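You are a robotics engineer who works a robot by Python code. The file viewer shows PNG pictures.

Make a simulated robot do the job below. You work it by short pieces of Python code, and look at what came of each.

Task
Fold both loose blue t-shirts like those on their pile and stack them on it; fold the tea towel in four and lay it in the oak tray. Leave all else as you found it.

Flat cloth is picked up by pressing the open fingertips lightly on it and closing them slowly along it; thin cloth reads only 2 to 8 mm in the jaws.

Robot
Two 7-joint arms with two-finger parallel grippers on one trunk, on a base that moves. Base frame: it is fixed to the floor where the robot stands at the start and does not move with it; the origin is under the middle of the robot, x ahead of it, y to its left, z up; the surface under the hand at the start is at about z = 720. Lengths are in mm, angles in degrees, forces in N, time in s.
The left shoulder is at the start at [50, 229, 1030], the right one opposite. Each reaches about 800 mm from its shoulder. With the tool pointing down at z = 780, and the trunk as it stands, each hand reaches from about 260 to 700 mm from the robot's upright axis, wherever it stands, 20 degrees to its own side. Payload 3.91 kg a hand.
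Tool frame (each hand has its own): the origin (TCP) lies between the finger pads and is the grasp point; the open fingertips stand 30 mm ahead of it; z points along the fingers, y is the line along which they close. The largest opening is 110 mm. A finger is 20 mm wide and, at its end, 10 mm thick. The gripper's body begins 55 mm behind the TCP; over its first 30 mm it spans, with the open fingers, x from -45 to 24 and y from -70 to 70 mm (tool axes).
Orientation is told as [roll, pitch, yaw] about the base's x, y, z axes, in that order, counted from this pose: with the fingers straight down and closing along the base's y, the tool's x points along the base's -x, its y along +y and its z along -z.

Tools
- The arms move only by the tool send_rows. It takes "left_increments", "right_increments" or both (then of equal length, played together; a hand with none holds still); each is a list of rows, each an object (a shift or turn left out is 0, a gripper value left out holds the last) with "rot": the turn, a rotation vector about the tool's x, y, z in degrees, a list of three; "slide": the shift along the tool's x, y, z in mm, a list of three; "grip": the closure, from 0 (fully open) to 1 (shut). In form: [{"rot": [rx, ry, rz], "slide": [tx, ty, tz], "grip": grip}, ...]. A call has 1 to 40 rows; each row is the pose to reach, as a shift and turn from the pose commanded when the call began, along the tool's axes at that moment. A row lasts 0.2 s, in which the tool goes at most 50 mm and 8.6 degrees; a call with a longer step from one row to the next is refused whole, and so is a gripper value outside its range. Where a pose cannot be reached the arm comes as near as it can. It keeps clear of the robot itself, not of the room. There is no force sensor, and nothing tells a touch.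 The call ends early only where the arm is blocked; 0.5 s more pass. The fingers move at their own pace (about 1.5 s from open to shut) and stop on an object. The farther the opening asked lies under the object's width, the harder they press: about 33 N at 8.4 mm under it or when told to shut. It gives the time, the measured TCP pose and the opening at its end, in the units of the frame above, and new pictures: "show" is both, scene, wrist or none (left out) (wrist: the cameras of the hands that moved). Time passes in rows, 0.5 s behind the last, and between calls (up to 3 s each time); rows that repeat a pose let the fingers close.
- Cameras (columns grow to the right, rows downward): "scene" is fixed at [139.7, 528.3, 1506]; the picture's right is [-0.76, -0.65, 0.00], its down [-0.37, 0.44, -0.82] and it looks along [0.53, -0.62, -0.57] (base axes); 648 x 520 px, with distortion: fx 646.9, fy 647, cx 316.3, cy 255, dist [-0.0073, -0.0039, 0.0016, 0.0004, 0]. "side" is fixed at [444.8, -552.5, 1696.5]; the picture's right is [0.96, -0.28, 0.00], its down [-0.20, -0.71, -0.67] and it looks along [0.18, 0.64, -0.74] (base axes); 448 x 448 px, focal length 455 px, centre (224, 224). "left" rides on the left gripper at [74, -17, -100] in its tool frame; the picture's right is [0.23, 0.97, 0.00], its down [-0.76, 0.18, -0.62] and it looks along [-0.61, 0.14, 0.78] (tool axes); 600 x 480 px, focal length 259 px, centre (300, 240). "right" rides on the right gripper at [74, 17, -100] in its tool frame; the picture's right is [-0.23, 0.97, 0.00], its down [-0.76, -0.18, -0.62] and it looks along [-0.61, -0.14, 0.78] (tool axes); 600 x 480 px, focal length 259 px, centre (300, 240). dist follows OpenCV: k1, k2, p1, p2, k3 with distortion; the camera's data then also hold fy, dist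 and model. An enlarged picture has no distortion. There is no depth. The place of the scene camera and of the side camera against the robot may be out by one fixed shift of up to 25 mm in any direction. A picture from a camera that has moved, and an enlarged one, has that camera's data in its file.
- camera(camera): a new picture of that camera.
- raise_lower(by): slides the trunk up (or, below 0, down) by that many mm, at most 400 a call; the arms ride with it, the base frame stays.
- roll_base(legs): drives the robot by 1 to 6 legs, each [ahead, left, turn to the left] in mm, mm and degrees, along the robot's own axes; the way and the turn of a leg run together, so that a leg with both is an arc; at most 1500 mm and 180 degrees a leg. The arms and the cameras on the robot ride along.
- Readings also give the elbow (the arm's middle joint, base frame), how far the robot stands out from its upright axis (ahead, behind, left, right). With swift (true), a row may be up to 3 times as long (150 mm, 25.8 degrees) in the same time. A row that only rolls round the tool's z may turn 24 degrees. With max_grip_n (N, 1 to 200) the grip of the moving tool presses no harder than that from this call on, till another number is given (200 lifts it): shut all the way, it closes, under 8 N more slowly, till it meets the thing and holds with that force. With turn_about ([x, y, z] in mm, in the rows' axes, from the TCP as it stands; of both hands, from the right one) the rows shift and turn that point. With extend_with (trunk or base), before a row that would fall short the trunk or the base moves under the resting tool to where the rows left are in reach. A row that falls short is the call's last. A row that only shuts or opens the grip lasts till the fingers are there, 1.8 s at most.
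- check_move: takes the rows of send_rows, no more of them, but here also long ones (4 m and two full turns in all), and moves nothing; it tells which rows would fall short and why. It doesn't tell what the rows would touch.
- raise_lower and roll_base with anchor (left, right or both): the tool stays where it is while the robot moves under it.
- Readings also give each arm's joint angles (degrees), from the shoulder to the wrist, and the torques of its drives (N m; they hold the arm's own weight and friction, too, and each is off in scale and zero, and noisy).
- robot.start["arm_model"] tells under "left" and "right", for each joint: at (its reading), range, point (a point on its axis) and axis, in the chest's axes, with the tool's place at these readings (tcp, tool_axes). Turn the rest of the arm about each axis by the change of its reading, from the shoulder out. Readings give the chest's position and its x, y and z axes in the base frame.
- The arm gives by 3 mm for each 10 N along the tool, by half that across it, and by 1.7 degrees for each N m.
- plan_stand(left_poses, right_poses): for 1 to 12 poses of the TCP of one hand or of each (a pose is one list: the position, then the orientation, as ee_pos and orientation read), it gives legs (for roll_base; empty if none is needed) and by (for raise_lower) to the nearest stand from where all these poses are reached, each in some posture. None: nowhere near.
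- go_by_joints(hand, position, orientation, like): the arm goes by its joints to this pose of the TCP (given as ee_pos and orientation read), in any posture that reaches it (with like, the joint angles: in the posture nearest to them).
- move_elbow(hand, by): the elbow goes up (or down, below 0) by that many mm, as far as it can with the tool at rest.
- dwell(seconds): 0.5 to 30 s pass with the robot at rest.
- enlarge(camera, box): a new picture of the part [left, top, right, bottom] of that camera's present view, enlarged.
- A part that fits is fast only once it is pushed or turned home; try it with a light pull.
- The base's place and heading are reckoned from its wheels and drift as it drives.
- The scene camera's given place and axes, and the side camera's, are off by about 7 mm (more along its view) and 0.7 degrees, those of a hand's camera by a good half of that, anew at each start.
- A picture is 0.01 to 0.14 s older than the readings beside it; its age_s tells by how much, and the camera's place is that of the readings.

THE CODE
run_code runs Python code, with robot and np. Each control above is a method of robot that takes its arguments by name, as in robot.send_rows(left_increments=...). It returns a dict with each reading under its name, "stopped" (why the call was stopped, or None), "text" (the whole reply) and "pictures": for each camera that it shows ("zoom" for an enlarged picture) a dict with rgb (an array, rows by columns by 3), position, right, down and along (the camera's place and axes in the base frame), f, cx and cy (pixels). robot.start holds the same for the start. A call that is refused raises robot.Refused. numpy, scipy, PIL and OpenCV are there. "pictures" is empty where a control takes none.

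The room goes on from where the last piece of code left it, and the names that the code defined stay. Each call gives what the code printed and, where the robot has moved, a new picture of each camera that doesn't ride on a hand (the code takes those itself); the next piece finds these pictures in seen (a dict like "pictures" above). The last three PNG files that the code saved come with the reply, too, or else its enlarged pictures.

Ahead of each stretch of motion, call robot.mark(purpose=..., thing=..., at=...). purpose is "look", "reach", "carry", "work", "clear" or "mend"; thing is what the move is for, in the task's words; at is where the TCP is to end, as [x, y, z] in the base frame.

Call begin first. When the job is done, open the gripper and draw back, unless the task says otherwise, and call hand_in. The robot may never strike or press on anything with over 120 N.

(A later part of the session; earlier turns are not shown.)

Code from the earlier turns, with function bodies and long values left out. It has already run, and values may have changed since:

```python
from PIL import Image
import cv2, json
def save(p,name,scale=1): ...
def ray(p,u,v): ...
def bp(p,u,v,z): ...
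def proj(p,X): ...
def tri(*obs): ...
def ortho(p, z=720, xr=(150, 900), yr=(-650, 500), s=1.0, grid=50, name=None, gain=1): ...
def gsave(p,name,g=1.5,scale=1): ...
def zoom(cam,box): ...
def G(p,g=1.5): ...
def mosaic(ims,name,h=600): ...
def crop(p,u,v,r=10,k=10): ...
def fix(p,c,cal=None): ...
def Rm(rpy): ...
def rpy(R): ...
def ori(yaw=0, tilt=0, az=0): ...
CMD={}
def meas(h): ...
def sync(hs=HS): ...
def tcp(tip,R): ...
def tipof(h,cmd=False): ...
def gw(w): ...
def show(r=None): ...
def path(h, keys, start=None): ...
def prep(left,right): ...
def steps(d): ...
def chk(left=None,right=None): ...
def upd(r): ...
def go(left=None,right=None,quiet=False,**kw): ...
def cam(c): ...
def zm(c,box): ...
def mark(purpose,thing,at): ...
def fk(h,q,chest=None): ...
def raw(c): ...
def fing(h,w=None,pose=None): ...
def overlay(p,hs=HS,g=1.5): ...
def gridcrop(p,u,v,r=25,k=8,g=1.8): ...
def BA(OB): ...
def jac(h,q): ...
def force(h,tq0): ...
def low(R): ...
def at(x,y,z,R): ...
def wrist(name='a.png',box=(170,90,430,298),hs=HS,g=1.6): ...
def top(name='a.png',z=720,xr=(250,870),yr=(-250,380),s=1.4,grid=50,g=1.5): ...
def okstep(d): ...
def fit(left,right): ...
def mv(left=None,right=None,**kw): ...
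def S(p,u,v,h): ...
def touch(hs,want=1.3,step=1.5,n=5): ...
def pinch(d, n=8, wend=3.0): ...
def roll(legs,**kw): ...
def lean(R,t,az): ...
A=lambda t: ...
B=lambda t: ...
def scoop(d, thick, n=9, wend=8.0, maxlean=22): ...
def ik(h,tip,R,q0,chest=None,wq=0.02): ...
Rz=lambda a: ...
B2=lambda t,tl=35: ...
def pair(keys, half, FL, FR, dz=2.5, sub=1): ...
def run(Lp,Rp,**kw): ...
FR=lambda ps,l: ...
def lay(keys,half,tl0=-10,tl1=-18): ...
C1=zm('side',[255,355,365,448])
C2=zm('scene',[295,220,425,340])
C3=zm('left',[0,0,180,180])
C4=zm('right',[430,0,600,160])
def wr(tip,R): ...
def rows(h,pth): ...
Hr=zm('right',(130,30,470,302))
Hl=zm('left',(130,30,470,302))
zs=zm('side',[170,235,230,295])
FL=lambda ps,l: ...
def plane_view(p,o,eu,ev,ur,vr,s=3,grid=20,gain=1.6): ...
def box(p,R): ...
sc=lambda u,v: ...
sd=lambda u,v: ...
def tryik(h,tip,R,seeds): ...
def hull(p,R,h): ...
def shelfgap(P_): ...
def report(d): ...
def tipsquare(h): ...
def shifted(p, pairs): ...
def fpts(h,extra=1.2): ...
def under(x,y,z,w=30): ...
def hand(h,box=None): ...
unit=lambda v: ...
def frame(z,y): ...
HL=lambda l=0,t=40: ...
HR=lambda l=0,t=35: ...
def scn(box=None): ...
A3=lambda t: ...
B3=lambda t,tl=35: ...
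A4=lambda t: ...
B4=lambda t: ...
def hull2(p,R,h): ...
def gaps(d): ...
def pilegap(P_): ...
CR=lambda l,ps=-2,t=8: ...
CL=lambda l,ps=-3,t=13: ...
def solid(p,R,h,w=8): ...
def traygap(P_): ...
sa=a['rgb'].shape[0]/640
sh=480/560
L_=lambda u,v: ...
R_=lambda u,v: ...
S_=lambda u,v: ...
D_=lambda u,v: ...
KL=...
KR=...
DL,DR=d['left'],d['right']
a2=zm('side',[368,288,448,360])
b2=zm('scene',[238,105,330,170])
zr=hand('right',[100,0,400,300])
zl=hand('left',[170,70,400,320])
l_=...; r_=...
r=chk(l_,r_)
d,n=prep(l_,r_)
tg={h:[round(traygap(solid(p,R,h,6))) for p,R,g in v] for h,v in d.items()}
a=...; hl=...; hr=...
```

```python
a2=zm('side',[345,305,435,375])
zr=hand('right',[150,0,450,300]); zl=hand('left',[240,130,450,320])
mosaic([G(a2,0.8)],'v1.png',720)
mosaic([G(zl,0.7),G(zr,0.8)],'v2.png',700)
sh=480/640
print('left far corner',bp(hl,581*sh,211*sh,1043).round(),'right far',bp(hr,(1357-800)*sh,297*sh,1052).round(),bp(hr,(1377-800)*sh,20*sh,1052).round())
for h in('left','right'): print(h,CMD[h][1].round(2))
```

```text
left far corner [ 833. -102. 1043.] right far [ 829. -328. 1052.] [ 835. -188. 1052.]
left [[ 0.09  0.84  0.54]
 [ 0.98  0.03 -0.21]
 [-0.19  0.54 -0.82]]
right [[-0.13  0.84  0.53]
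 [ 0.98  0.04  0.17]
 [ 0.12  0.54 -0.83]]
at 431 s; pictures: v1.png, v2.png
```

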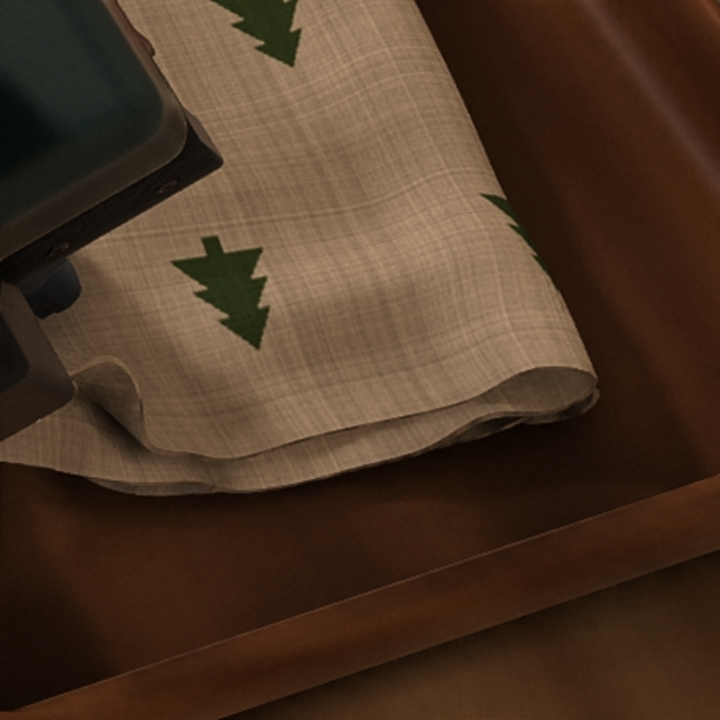

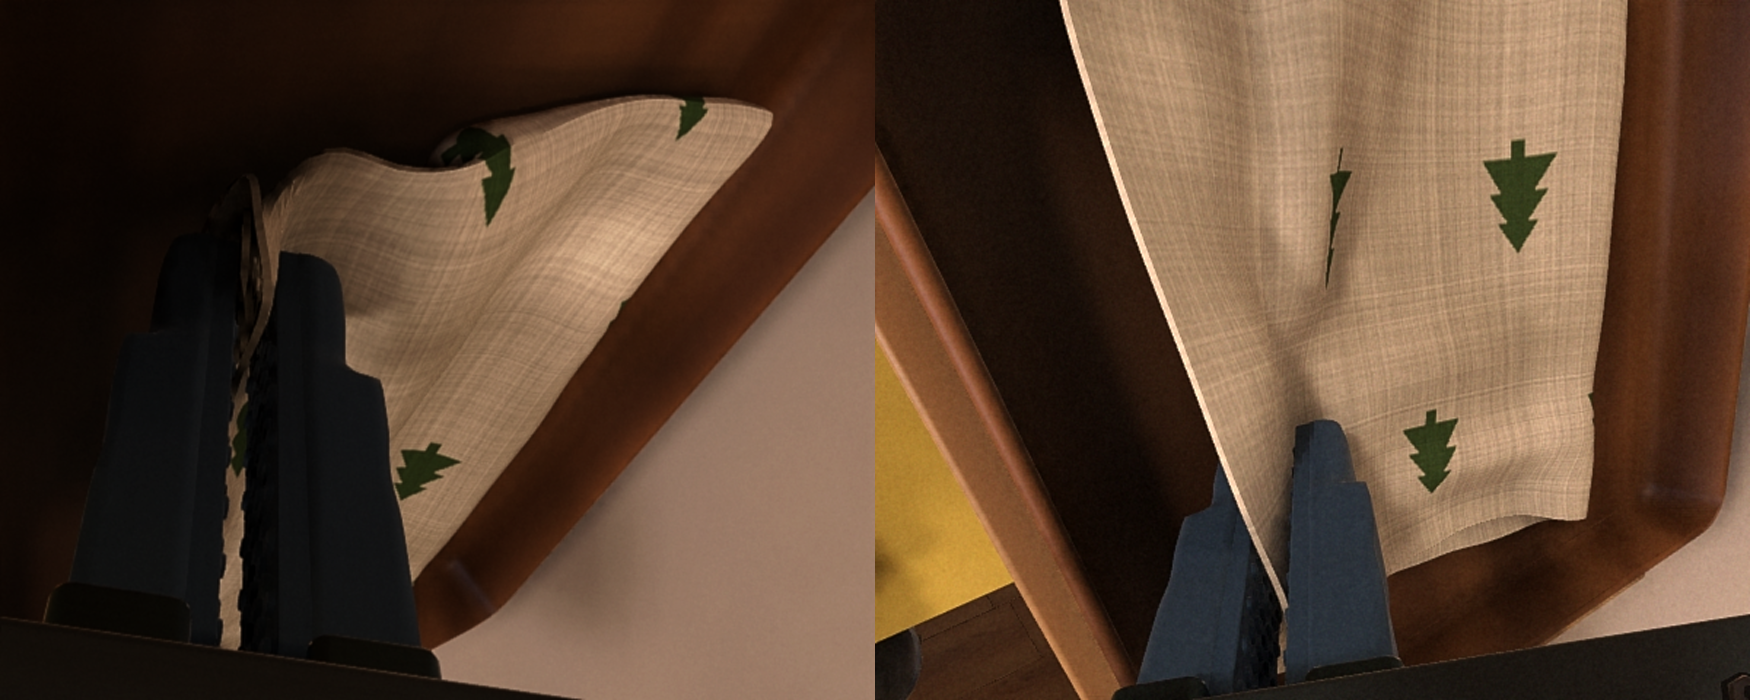

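```python
K={}
for h in('left','right'):
    R=CMD[h][1]; t0=tipof(h,True); t1=t0+7*R[:,1]
    t2=t1-52*R[:,2]+[-2,0,0]; t3=t2+[-28,0,40]
    K[h]=[(2,t1,None,19),(3,t1,None,19),(8,t2,None,21),(12,t3,None,21)]
l_,r_=fit(K['left'],K['right']); r=chk(l_,r_); d,n=prep(l_,r_); gaps(d)
tg={h:[round(traygap(solid(p,R,h,110*(1-g)))) for p,R,g in v] for h,v in d.items()}; print(tg); print(K)
if 'every row' in r['text'] and min(tg['left']+tg['right'])>=7:
    mark("clear","folded tea towel in the oak tray",d['left'][-1][0])
    go(l_,r_)
    a=zm('side',[275,200,448,385]); b=zm('scene',[205,85,365,200])
    mosaic([G(a,0.8),G(b,0.8)],'v1.png',720)
    hl=hand('left'); hr=hand('right')
    mosaic([G(hl,0.8),G(hr,0.8)],'v2.png',640)
```

```text
left rows 12 max step 16.1 max turn 0.0
right rows 12 max step 16.1 max turn 0.0
every row is in reach
gap [24, 24, 24, 26, 30, 35, 39, 41, 41, 41, 41, 41]
{'left': [12, 11, 11, 11, 10, 10, 14, 11, 17, 30, 42, 48], 'right': [20, 18, 18, 18, 17, 17, 19, 19, 27, 40, 51, 56]}
{'left': [(2, array([ 703.86711771, -119.79511573, 1054.81247325]), None, 19), (3, array([ 703.86711771, -119.79511573, 1054.81247325]), None, 19), (8, array([ 673.88033423, -109.06785081, 1097.30559902]), None, 21), (12, array([ 645.88033423, -109.06785081, 1137.30559902]), None, 21)], 'right': [(2, array([ 711.86264839, -261.69275162, 1062.81247325]), None, 19), (3, array([ 711.86264839, -261.69275162, 1062.81247325]), None, 19), (8, array([ 682.23422975, -270.3876286 , 1105.99892479]), None, 21), (12, array([ 654.23422975, -270.3876286 , 1145.99892479]), None, 21)]}
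t 433.6 stopped None base [38.9, -54.7, 0.8] chest [40.0, -56.6, 1197.8]
  left tip [ 646.4 -109.3 1138.7] rpy [33.8, -10.8, -95.3] w 20.3 err [ 0.5 -0.2  1.4] elb [390.0, 199.1, 1265.9]
     q [102.4, 8.1, -85.5, 73.3, 74.9, -74.4, -24.4] tq [17.07, 1.07, 7.87, -0.83, -0.56, 0.35, -0.1]
  right tip [ 654.2 -270.2 1147.2] rpy [33.3, 6.5, -82.7] w 20.3 err [-0.1  0.3  1.2] elb [293.0, -481.1, 1330.0]
     q [125.9, 42.8, -118.8, 88.5, -78.8, 57.2, -51.8] tq [12.58, -3.61, 6.03, -3.66, -0.14, -0.37, 0.08]
at 434 s; pictures: scene, side, v1.png, v2.png
```

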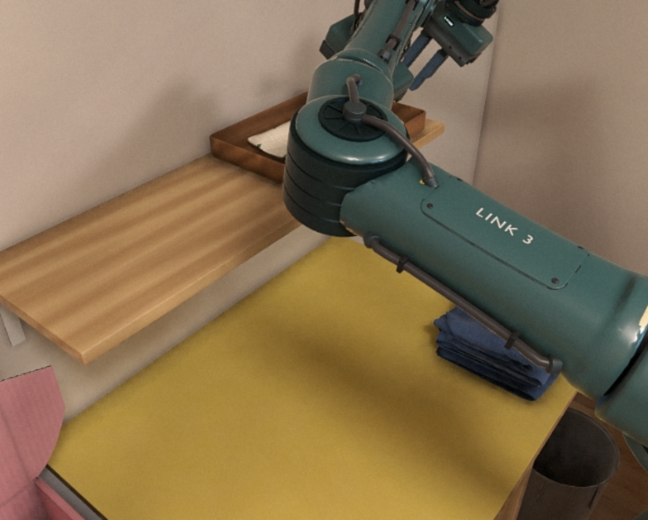

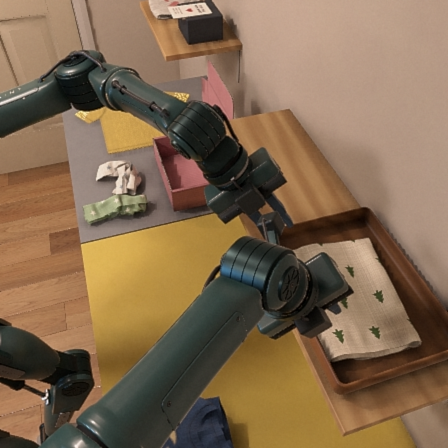

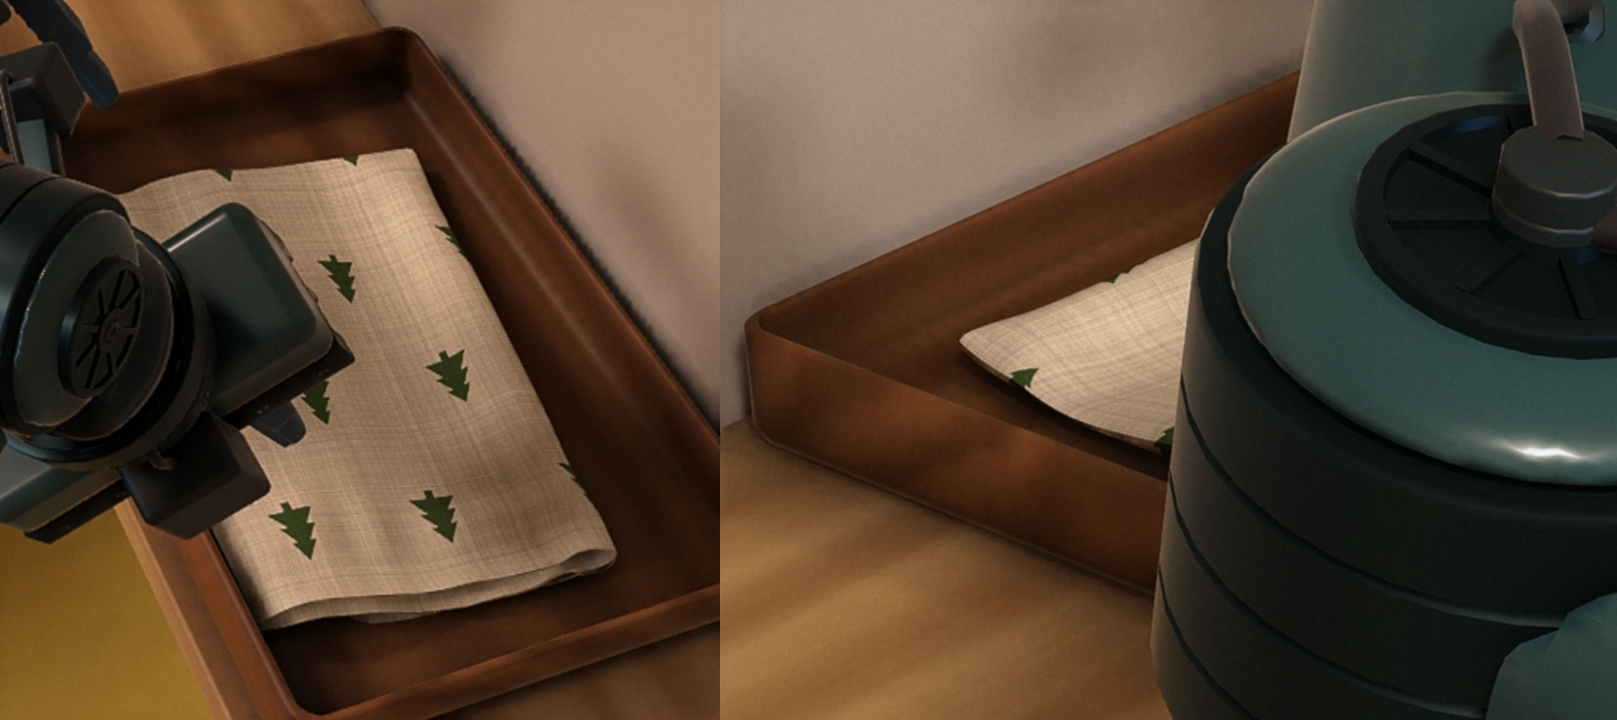

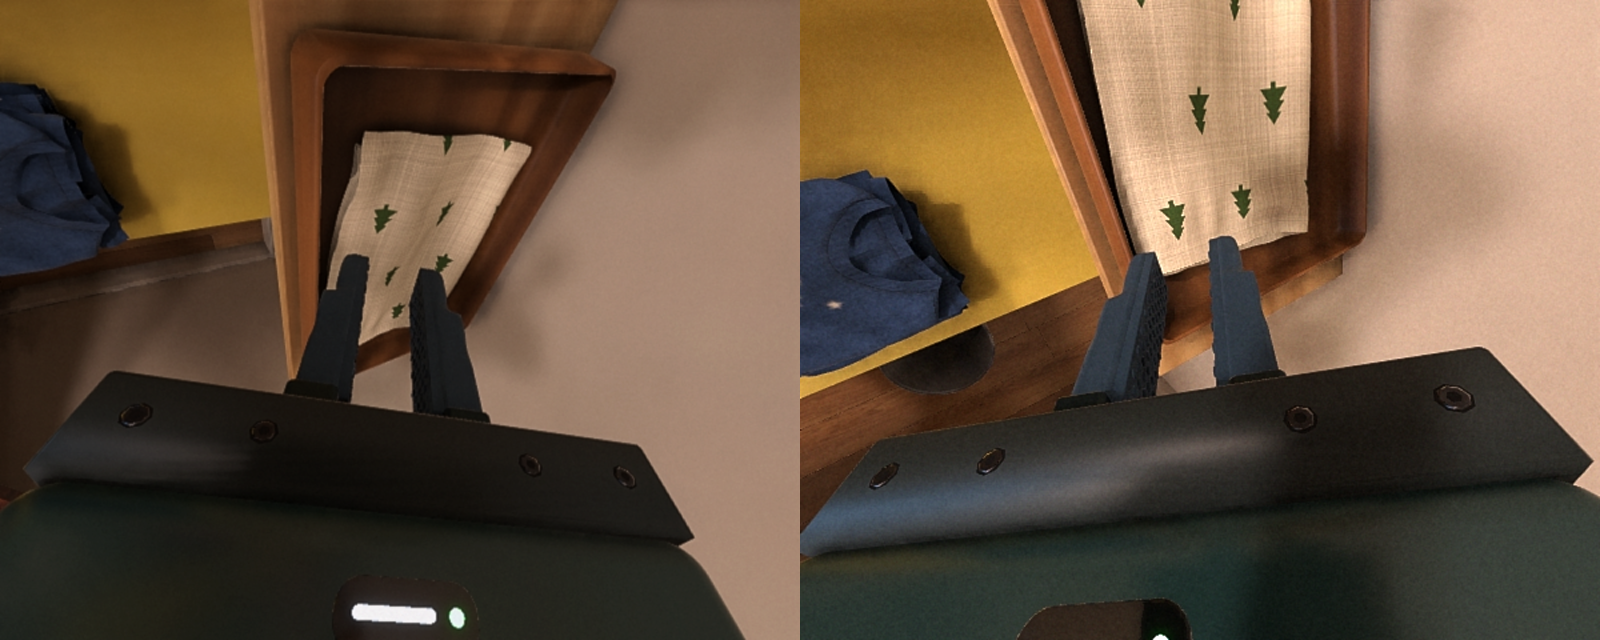

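```python
zl=hand('left',[220,70,420,270]); zr=hand('right',[190,0,420,230])
mosaic([G(zl,0.7),G(zr,0.8)],'v1.png',760)
a2=zm('side',[320,305,430,380]); mosaic([G(a2,0.7)],'v2.png',900)
for u,v in ((364,131),(356,146),(338,215),(531,146)): print('L',bp(hl,u*sh,v*sh,1043).round())
for u,v in ((1080,5),(1095,110),(1115,195),(1135,250),(1168,276),(1308,232),(1311,10)): print('R',bp(hr,(u-800)*sh,v*sh,1052).round())
```

```text
L [ 679.  -87. 1043.]
L [ 675.  -95. 1043.]
L [ 669. -142. 1043.]
L [ 829.  -99. 1043.]
R [ 676. -162. 1052.]
R [ 669. -206. 1052.]
R [ 667. -251. 1052.]
R [ 669. -286. 1052.]
R [ 688. -311. 1052.]
R [ 825. -319. 1052.]
R [ 834. -169. 1052.]
at 434 s; pictures: v1.png, v2.png
```

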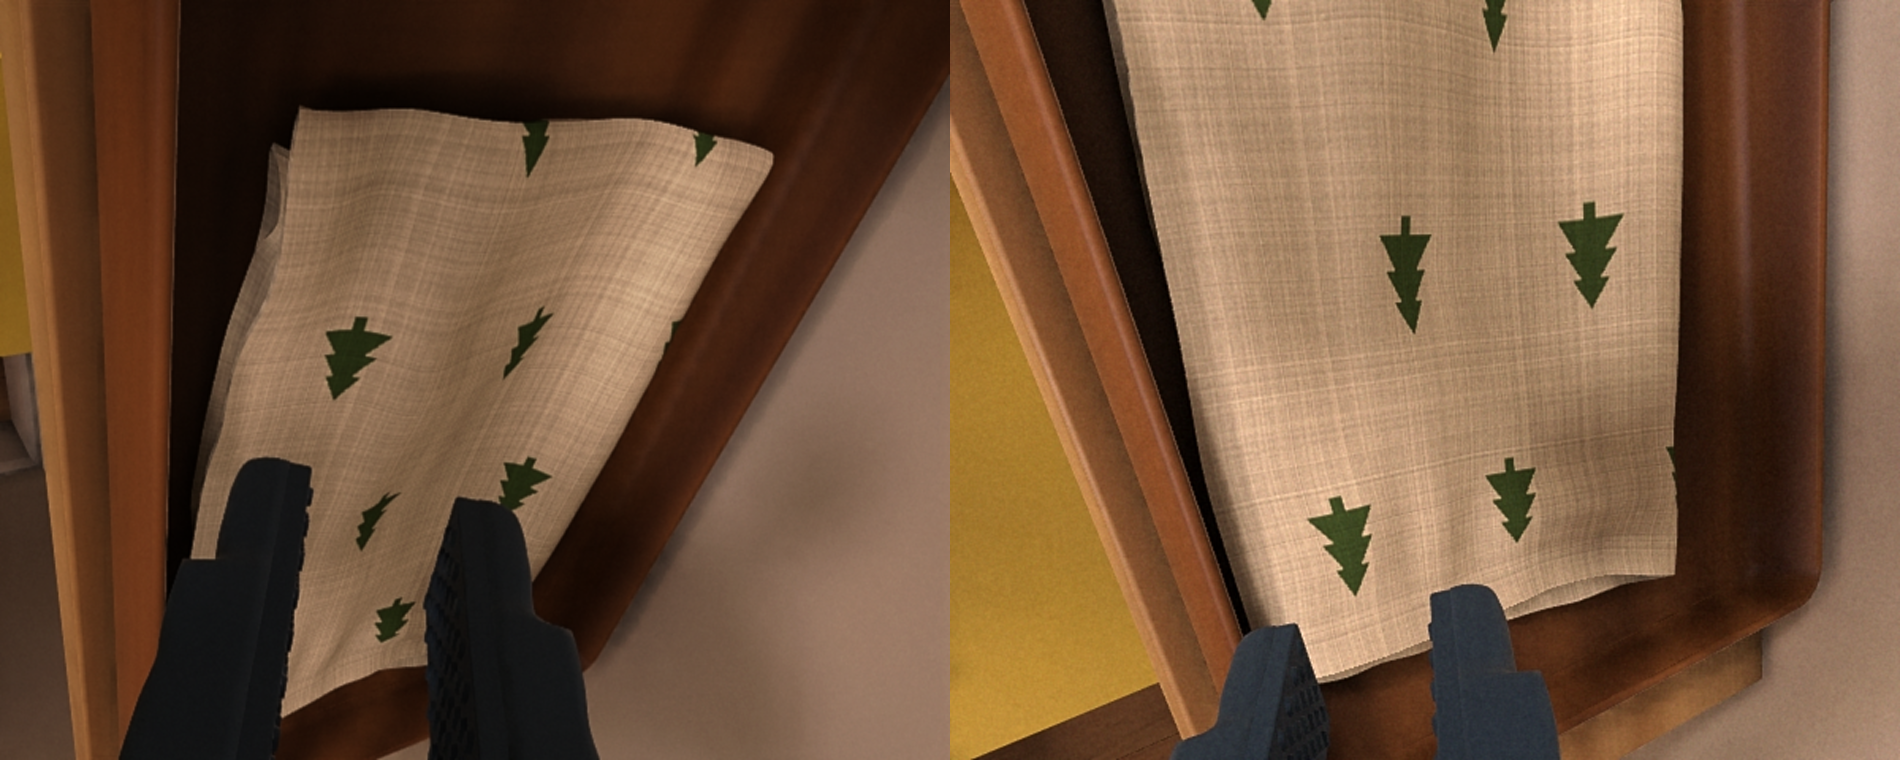

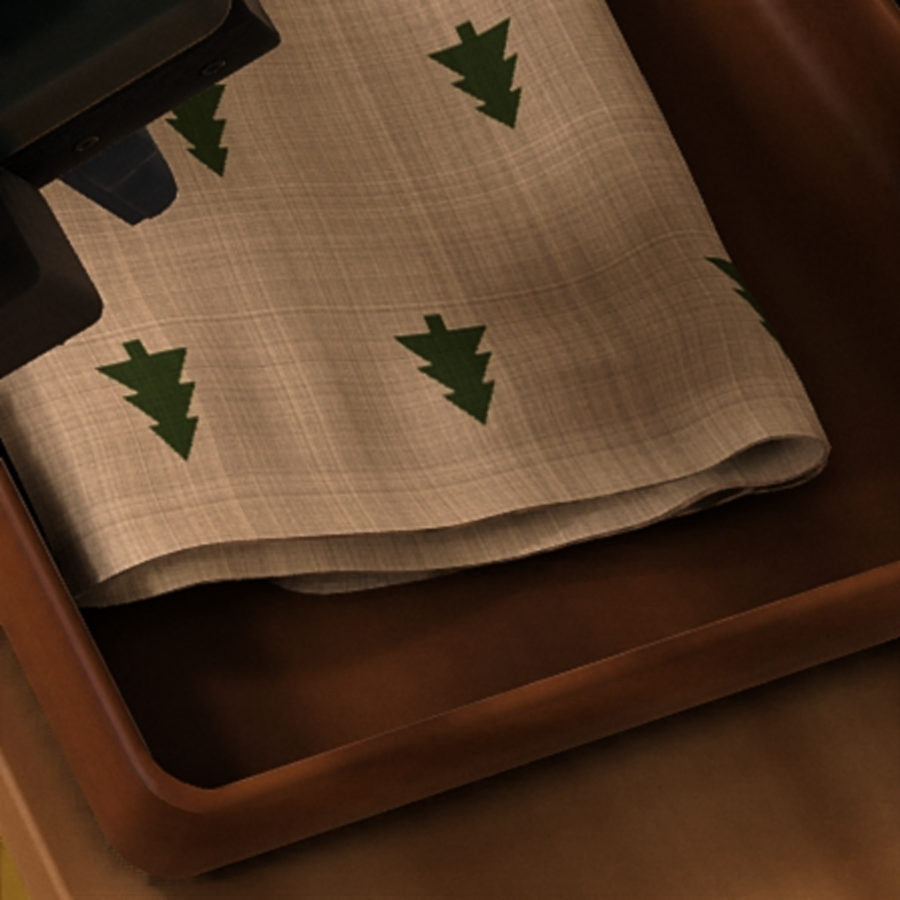

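```python
ims=[zm('side',[322,335,372,372]) for i in range(6)]
av=dict(ims[0]); av['rgb']=np.mean([p['rgb'] for p in ims],0).astype(np.uint8)
mosaic([G(av,0.6)],'v1.png',900)
A2=lambda u,v:(a2,u*448/900,v*448/900)
s_=480/760
ZR=lambda u,v:(zr,(u-950)*s_,v*s_); ZL=lambda u,v:(zl,u*s_,v*s_)
print('near-right tree top',tri(A2(135,341),ZR(1335,497)),'tip',tri(A2(187,460),ZR(1355,596)))
print('mid-right tree top',tri(A2(433,315),ZR(1510,459)),'tip',tri(A2(486,425),ZR(1517,543)))
print('far tree top',tri(A2(465,22),ZR(1589,202)),'tip',tri(A2(514,129),ZR(1592,308)))
print('mid tree tip',tri(A2(222,177),ZR(1414,334)))
print('LR far tree top',tri(ZL(531,458),ZR(1589,202)))
print('LR mid tree top',tri(ZL(391,492),ZR(1406,216)),'tip',tri(ZL(361,550),ZR(1414,334)))
print('LR mid-right tree top',tri(ZL(399,598),ZR(1510,459)),'tip',tri(ZL(383,642),ZR(1517,543)))
print('LR near-left tree tip',tri(ZL(334,400),ZR(1265,20)),'mid-left tip',tri(ZL(504,379),ZR(1495,52)))
```

```text
near-right tree top (array([ 699.5, -261.2, 1039. ]), [2.6, 2.6]) tip (array([ 696.6, -288.9, 1043.9]), [2.8, 2.8])
mid-right tree top (array([ 763.5, -267.1, 1032.7]), [5.1, 5.1]) tip (array([ 760.3, -292.9, 1035.8]), [4.9, 4.9])
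far tree top (array([ 805. , -203.1, 1029.9]), [6.6, 6.6]) tip (array([ 800.8, -231.2, 1032.5]), [6.5, 6.5])
mid tree tip (array([ 738.3, -225.9, 1028.9]), [4.4, 4.4])
LR far tree top (array([ 787.4, -202.6, 1051.5]), [4.6, 4.6])
LR mid tree top (array([ 726.9, -199.2, 1055.1]), [3.1, 3.1]) tip (array([ 724.3, -225.1, 1053.7]), [3.5, 3.5])
LR mid-right tree top (array([ 752.6, -263.2, 1050. ]), [3.7, 3.7]) tip (array([ 751.7, -288. , 1050.6]), [3.1, 3.1])
LR near-left tree tip (array([ 699. , -160.2, 1054.6]), [3.5, 3.5]) mid-left tip (array([ 762.2, -167.8, 1049.5]), [4.3, 4.3])
at 434 s; pictures: v1.png
```

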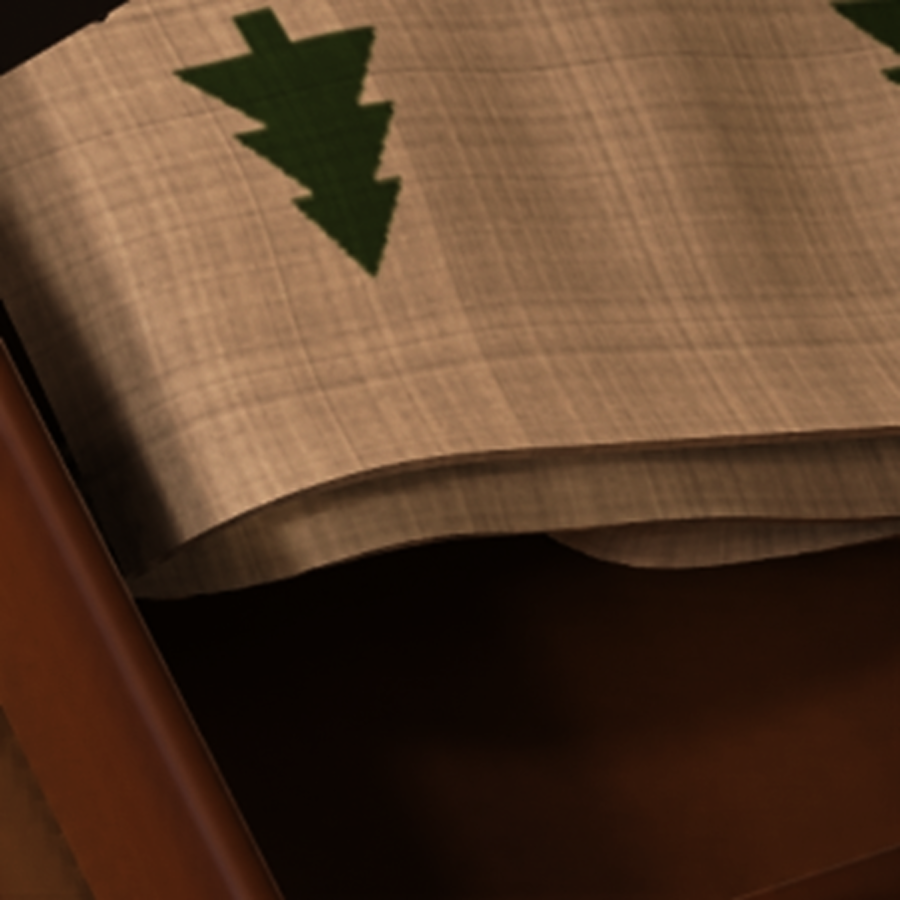

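```python
def avg(f,n=6):
    ims=[f() for i in range(n)]; p=dict(ims[0]); p['rgb']=np.mean([q['rgb'].astype(float) for q in ims],0).round().astype(np.uint8); return p
z1=avg(lambda:hand('left',[235,85,335,165])); z2=avg(lambda:hand('left',[215,130,315,230]))
mosaic([G(z1,0.5),G(z2,0.5)],'v1.png',760)
z3=avg(lambda:hand('right',[170,0,290,100])); z4=avg(lambda:hand('right',[210,120,330,220]))
mosaic([G(z3,0.5),G(z4,0.5)],'v2.png',760)
z5=avg(lambda:hand('right',[300,150,400,210])); mosaic([G(z5,0.6)],'v3.png',760)
```

```text
at 434 s; pictures: v1.png, v2.png, v3.png
```

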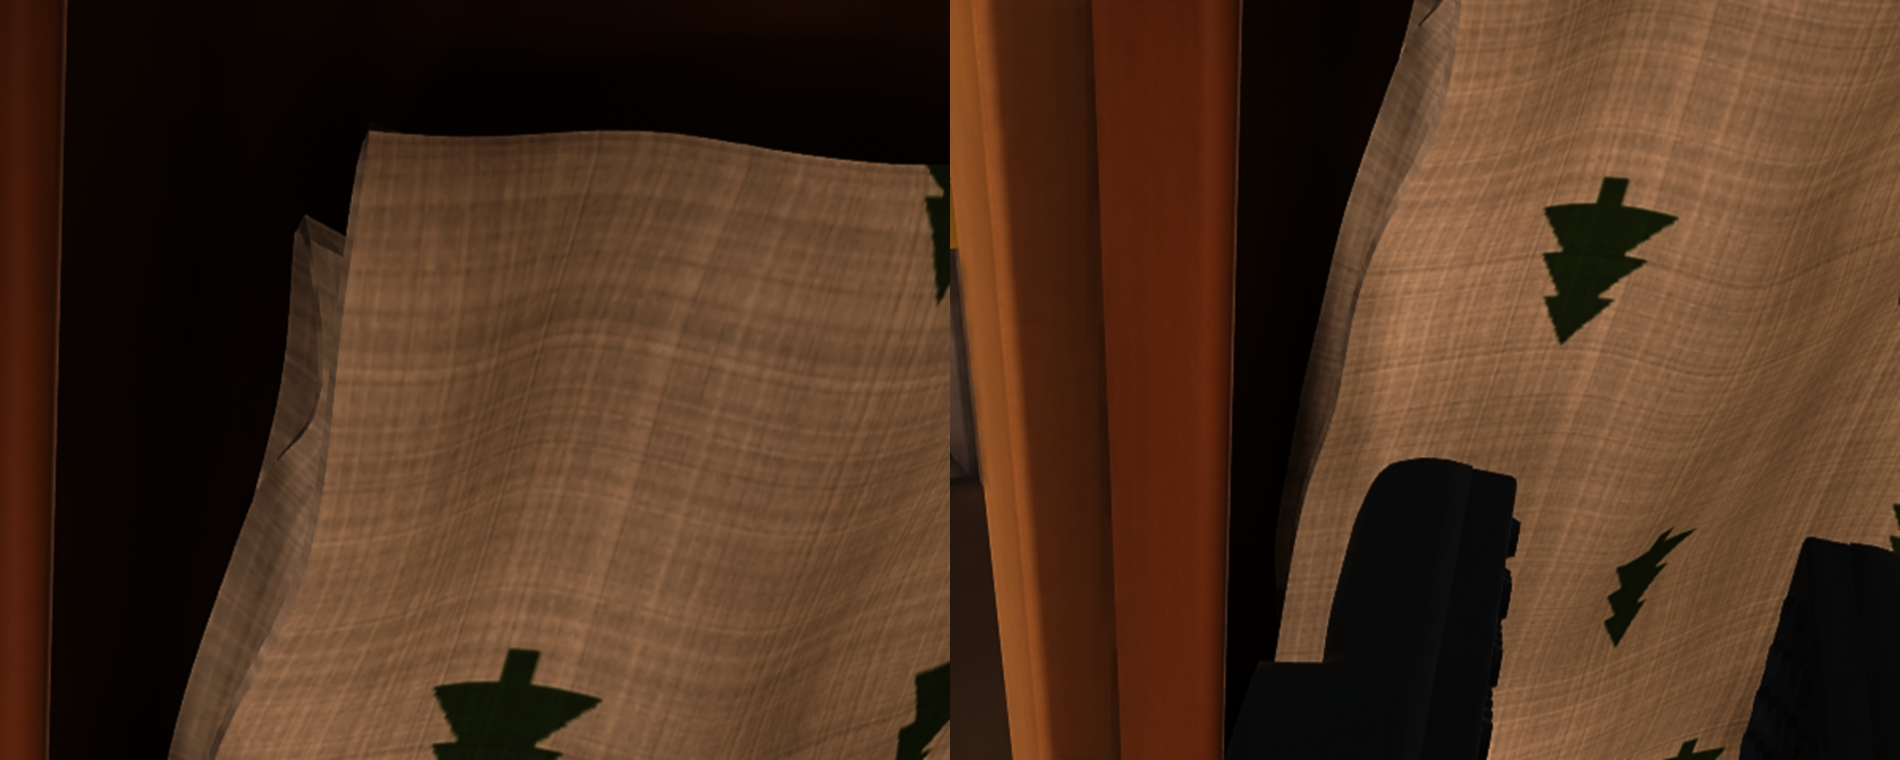

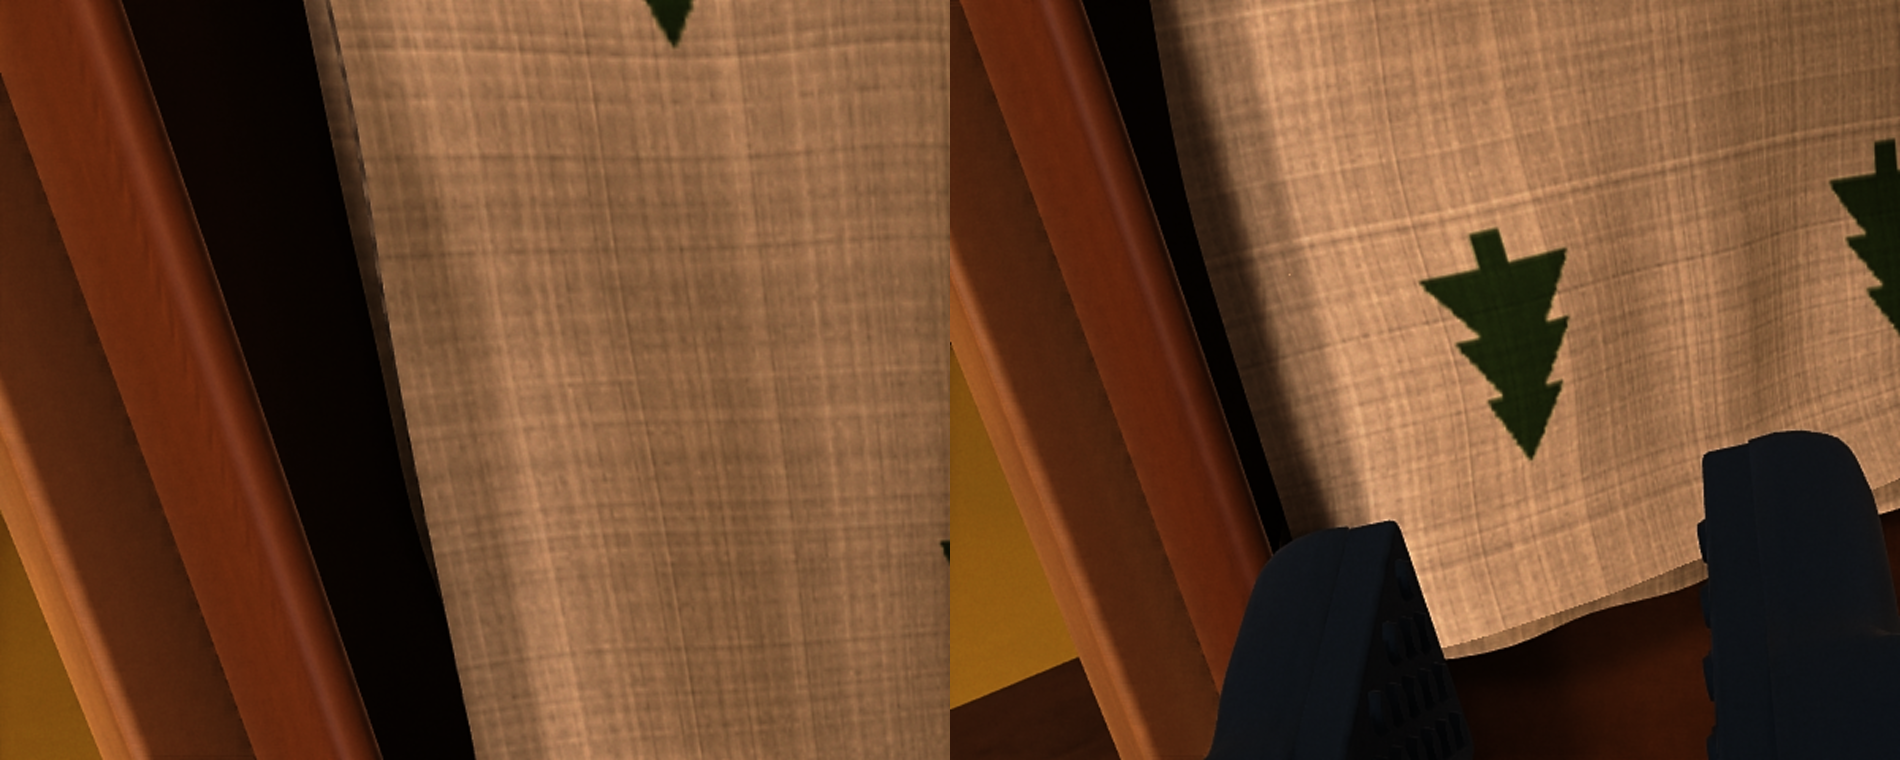

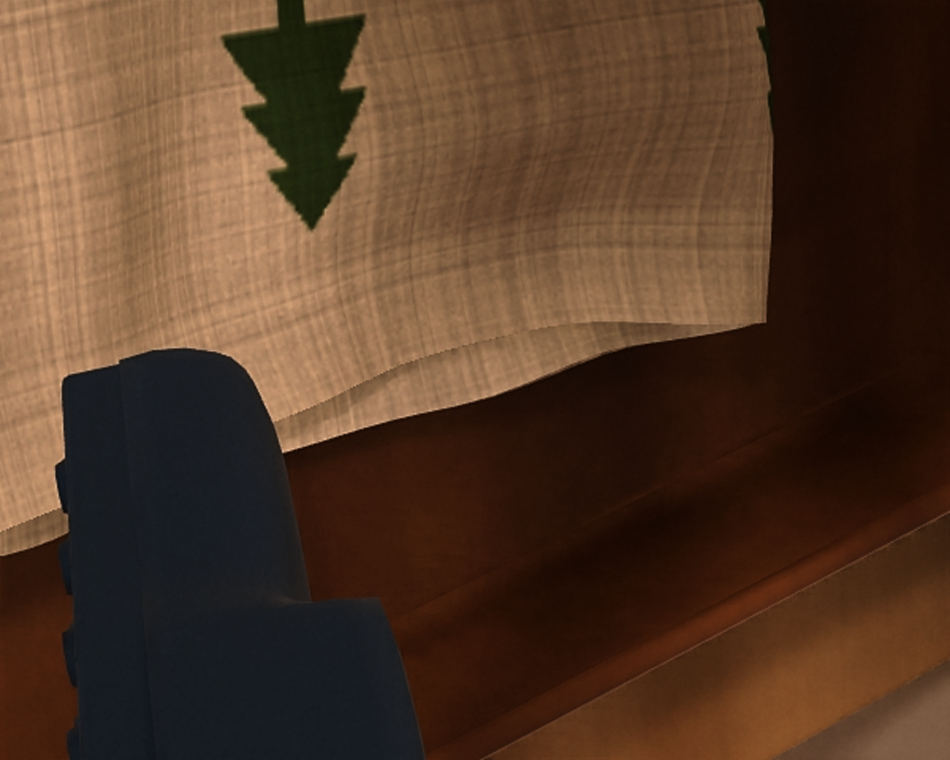

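```python
from scipy import ndimage as ndi
PL=avg(lambda:hand('left',[230,80,420,260]),4); PR=avg(lambda:hand('right',[190,0,410,220]),4); PS=avg(lambda:zm('side',[290,228,430,368]),4)
def orth(p,z,s=3,xr=(655,845),yr=(-330,-80),off=(0,0,0)):
    xs=np.arange(xr[1],xr[0],-1/s); ys=np.arange(yr[1],yr[0],-1/s)
    Y,X=np.meshgrid(ys,xs)
    uv=proj(p,np.stack([X,Y,np.full_like(X,z)],-1)+np.array(off)).astype(np.float32)
    return cv2.remap(p['rgb'],uv[...,0],uv[...,1],cv2.INTER_CUBIC)
ims=[(255*(orth(p,z)/255.)**0.7).astype(np.uint8) for p,z in((PL,1050),(PR,1052),(PS,1052))]
Image.fromarray(np.vstack([np.hstack(ims[:2]),np.hstack([ims[2],ims[2]*0])])).save('v1.png')
```

```text
at 434 s; pictures: v1.png
```

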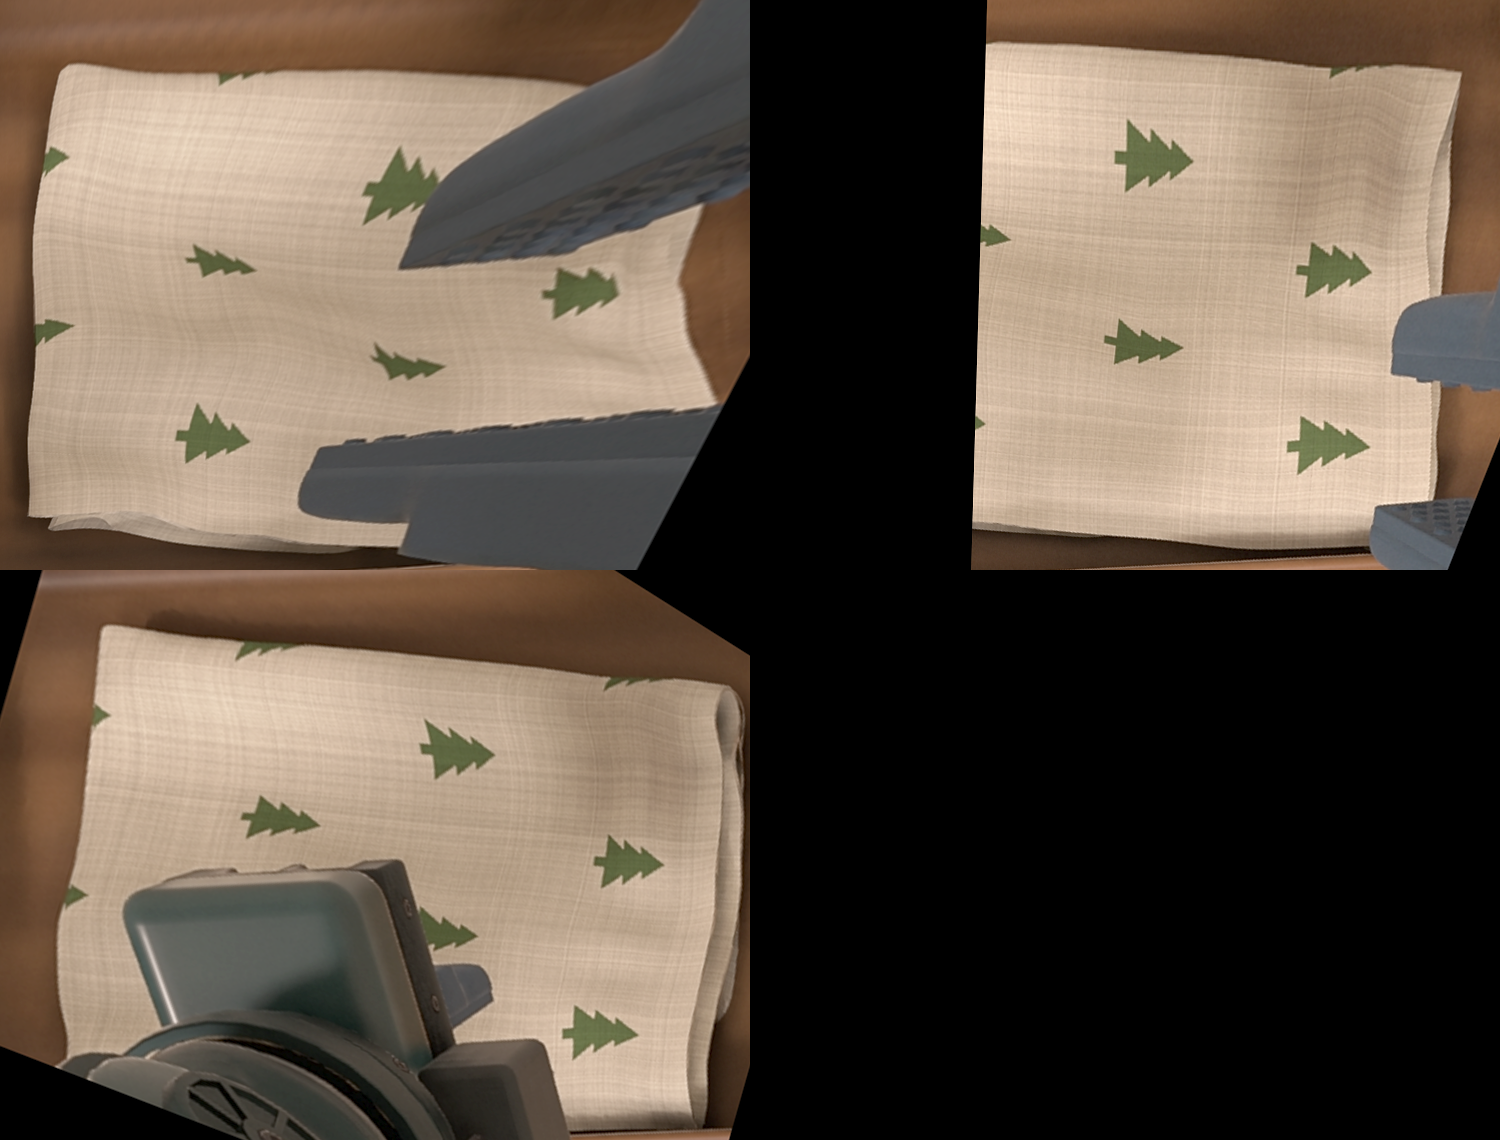

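```python
import os,glob,time
fs=sorted(glob.glob('*.png'),key=os.path.getmtime); print(os.getcwd())
print([(f,int(time.time()-os.path.getmtime(f))) for f in fs[-30:]])
def ispic(v): return isinstance(v,dict) and 'rgb' in v and 'position' in v
pics={k:v for k,v in list(globals().items()) if ispic(v)}
print([(k,np.round(v['position']).tolist(),round(float(v['f']))) for k,v in pics.items()])
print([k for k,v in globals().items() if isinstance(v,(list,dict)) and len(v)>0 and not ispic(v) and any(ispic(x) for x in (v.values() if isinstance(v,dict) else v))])
```

```text
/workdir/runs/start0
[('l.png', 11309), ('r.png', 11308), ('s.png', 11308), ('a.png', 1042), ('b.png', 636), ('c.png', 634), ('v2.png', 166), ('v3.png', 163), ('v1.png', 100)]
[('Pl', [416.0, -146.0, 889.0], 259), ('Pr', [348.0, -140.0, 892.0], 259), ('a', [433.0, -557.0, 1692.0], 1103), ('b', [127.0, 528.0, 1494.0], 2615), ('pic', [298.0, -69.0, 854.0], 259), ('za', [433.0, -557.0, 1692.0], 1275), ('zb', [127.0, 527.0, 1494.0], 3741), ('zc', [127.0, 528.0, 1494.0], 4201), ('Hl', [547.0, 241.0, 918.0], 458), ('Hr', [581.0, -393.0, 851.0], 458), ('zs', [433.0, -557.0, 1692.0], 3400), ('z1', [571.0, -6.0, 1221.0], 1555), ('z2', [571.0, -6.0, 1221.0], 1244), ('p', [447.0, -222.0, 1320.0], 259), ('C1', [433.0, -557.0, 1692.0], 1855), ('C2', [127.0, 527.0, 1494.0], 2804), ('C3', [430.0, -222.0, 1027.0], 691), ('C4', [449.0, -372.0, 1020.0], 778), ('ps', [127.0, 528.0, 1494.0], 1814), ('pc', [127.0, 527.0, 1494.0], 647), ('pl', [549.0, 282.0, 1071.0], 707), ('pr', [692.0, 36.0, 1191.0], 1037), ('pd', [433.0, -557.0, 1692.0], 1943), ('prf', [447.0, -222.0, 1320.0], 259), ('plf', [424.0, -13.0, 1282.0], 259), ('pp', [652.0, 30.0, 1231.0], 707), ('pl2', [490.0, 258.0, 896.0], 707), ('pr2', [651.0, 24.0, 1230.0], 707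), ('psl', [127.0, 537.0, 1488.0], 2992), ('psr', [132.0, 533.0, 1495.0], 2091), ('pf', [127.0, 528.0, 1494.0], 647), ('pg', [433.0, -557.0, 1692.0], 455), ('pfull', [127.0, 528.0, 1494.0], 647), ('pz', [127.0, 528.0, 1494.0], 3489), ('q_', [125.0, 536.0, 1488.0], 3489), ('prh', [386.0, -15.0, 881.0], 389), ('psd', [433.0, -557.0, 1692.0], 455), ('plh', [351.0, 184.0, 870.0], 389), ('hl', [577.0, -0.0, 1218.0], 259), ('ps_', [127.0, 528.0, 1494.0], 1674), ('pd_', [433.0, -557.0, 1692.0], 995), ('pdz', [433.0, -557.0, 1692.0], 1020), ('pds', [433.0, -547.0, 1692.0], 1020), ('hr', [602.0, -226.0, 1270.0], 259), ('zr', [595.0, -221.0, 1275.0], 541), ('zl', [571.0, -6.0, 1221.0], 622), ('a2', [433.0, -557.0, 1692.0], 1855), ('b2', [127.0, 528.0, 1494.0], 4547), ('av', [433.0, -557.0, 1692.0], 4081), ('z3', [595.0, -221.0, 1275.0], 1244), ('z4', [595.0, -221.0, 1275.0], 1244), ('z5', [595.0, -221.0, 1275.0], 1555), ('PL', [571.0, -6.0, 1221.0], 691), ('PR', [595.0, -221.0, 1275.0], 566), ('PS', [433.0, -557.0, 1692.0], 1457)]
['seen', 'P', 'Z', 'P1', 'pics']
at 434 s; pictures: none, as the robot has not moved
```

```python
mosaic([G(C1,0.8),G(C2,0.8)],'v1.png',700); mosaic([G(C3,0.8),G(C4,0.8)],'v2.png',700); mosaic([G(Hl,0.8),G(Hr,0.8),G(zs,0.8)],'v3.png',520)
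```

```text
at 434 s; pictures: v1.png, v2.png, v3.png
```

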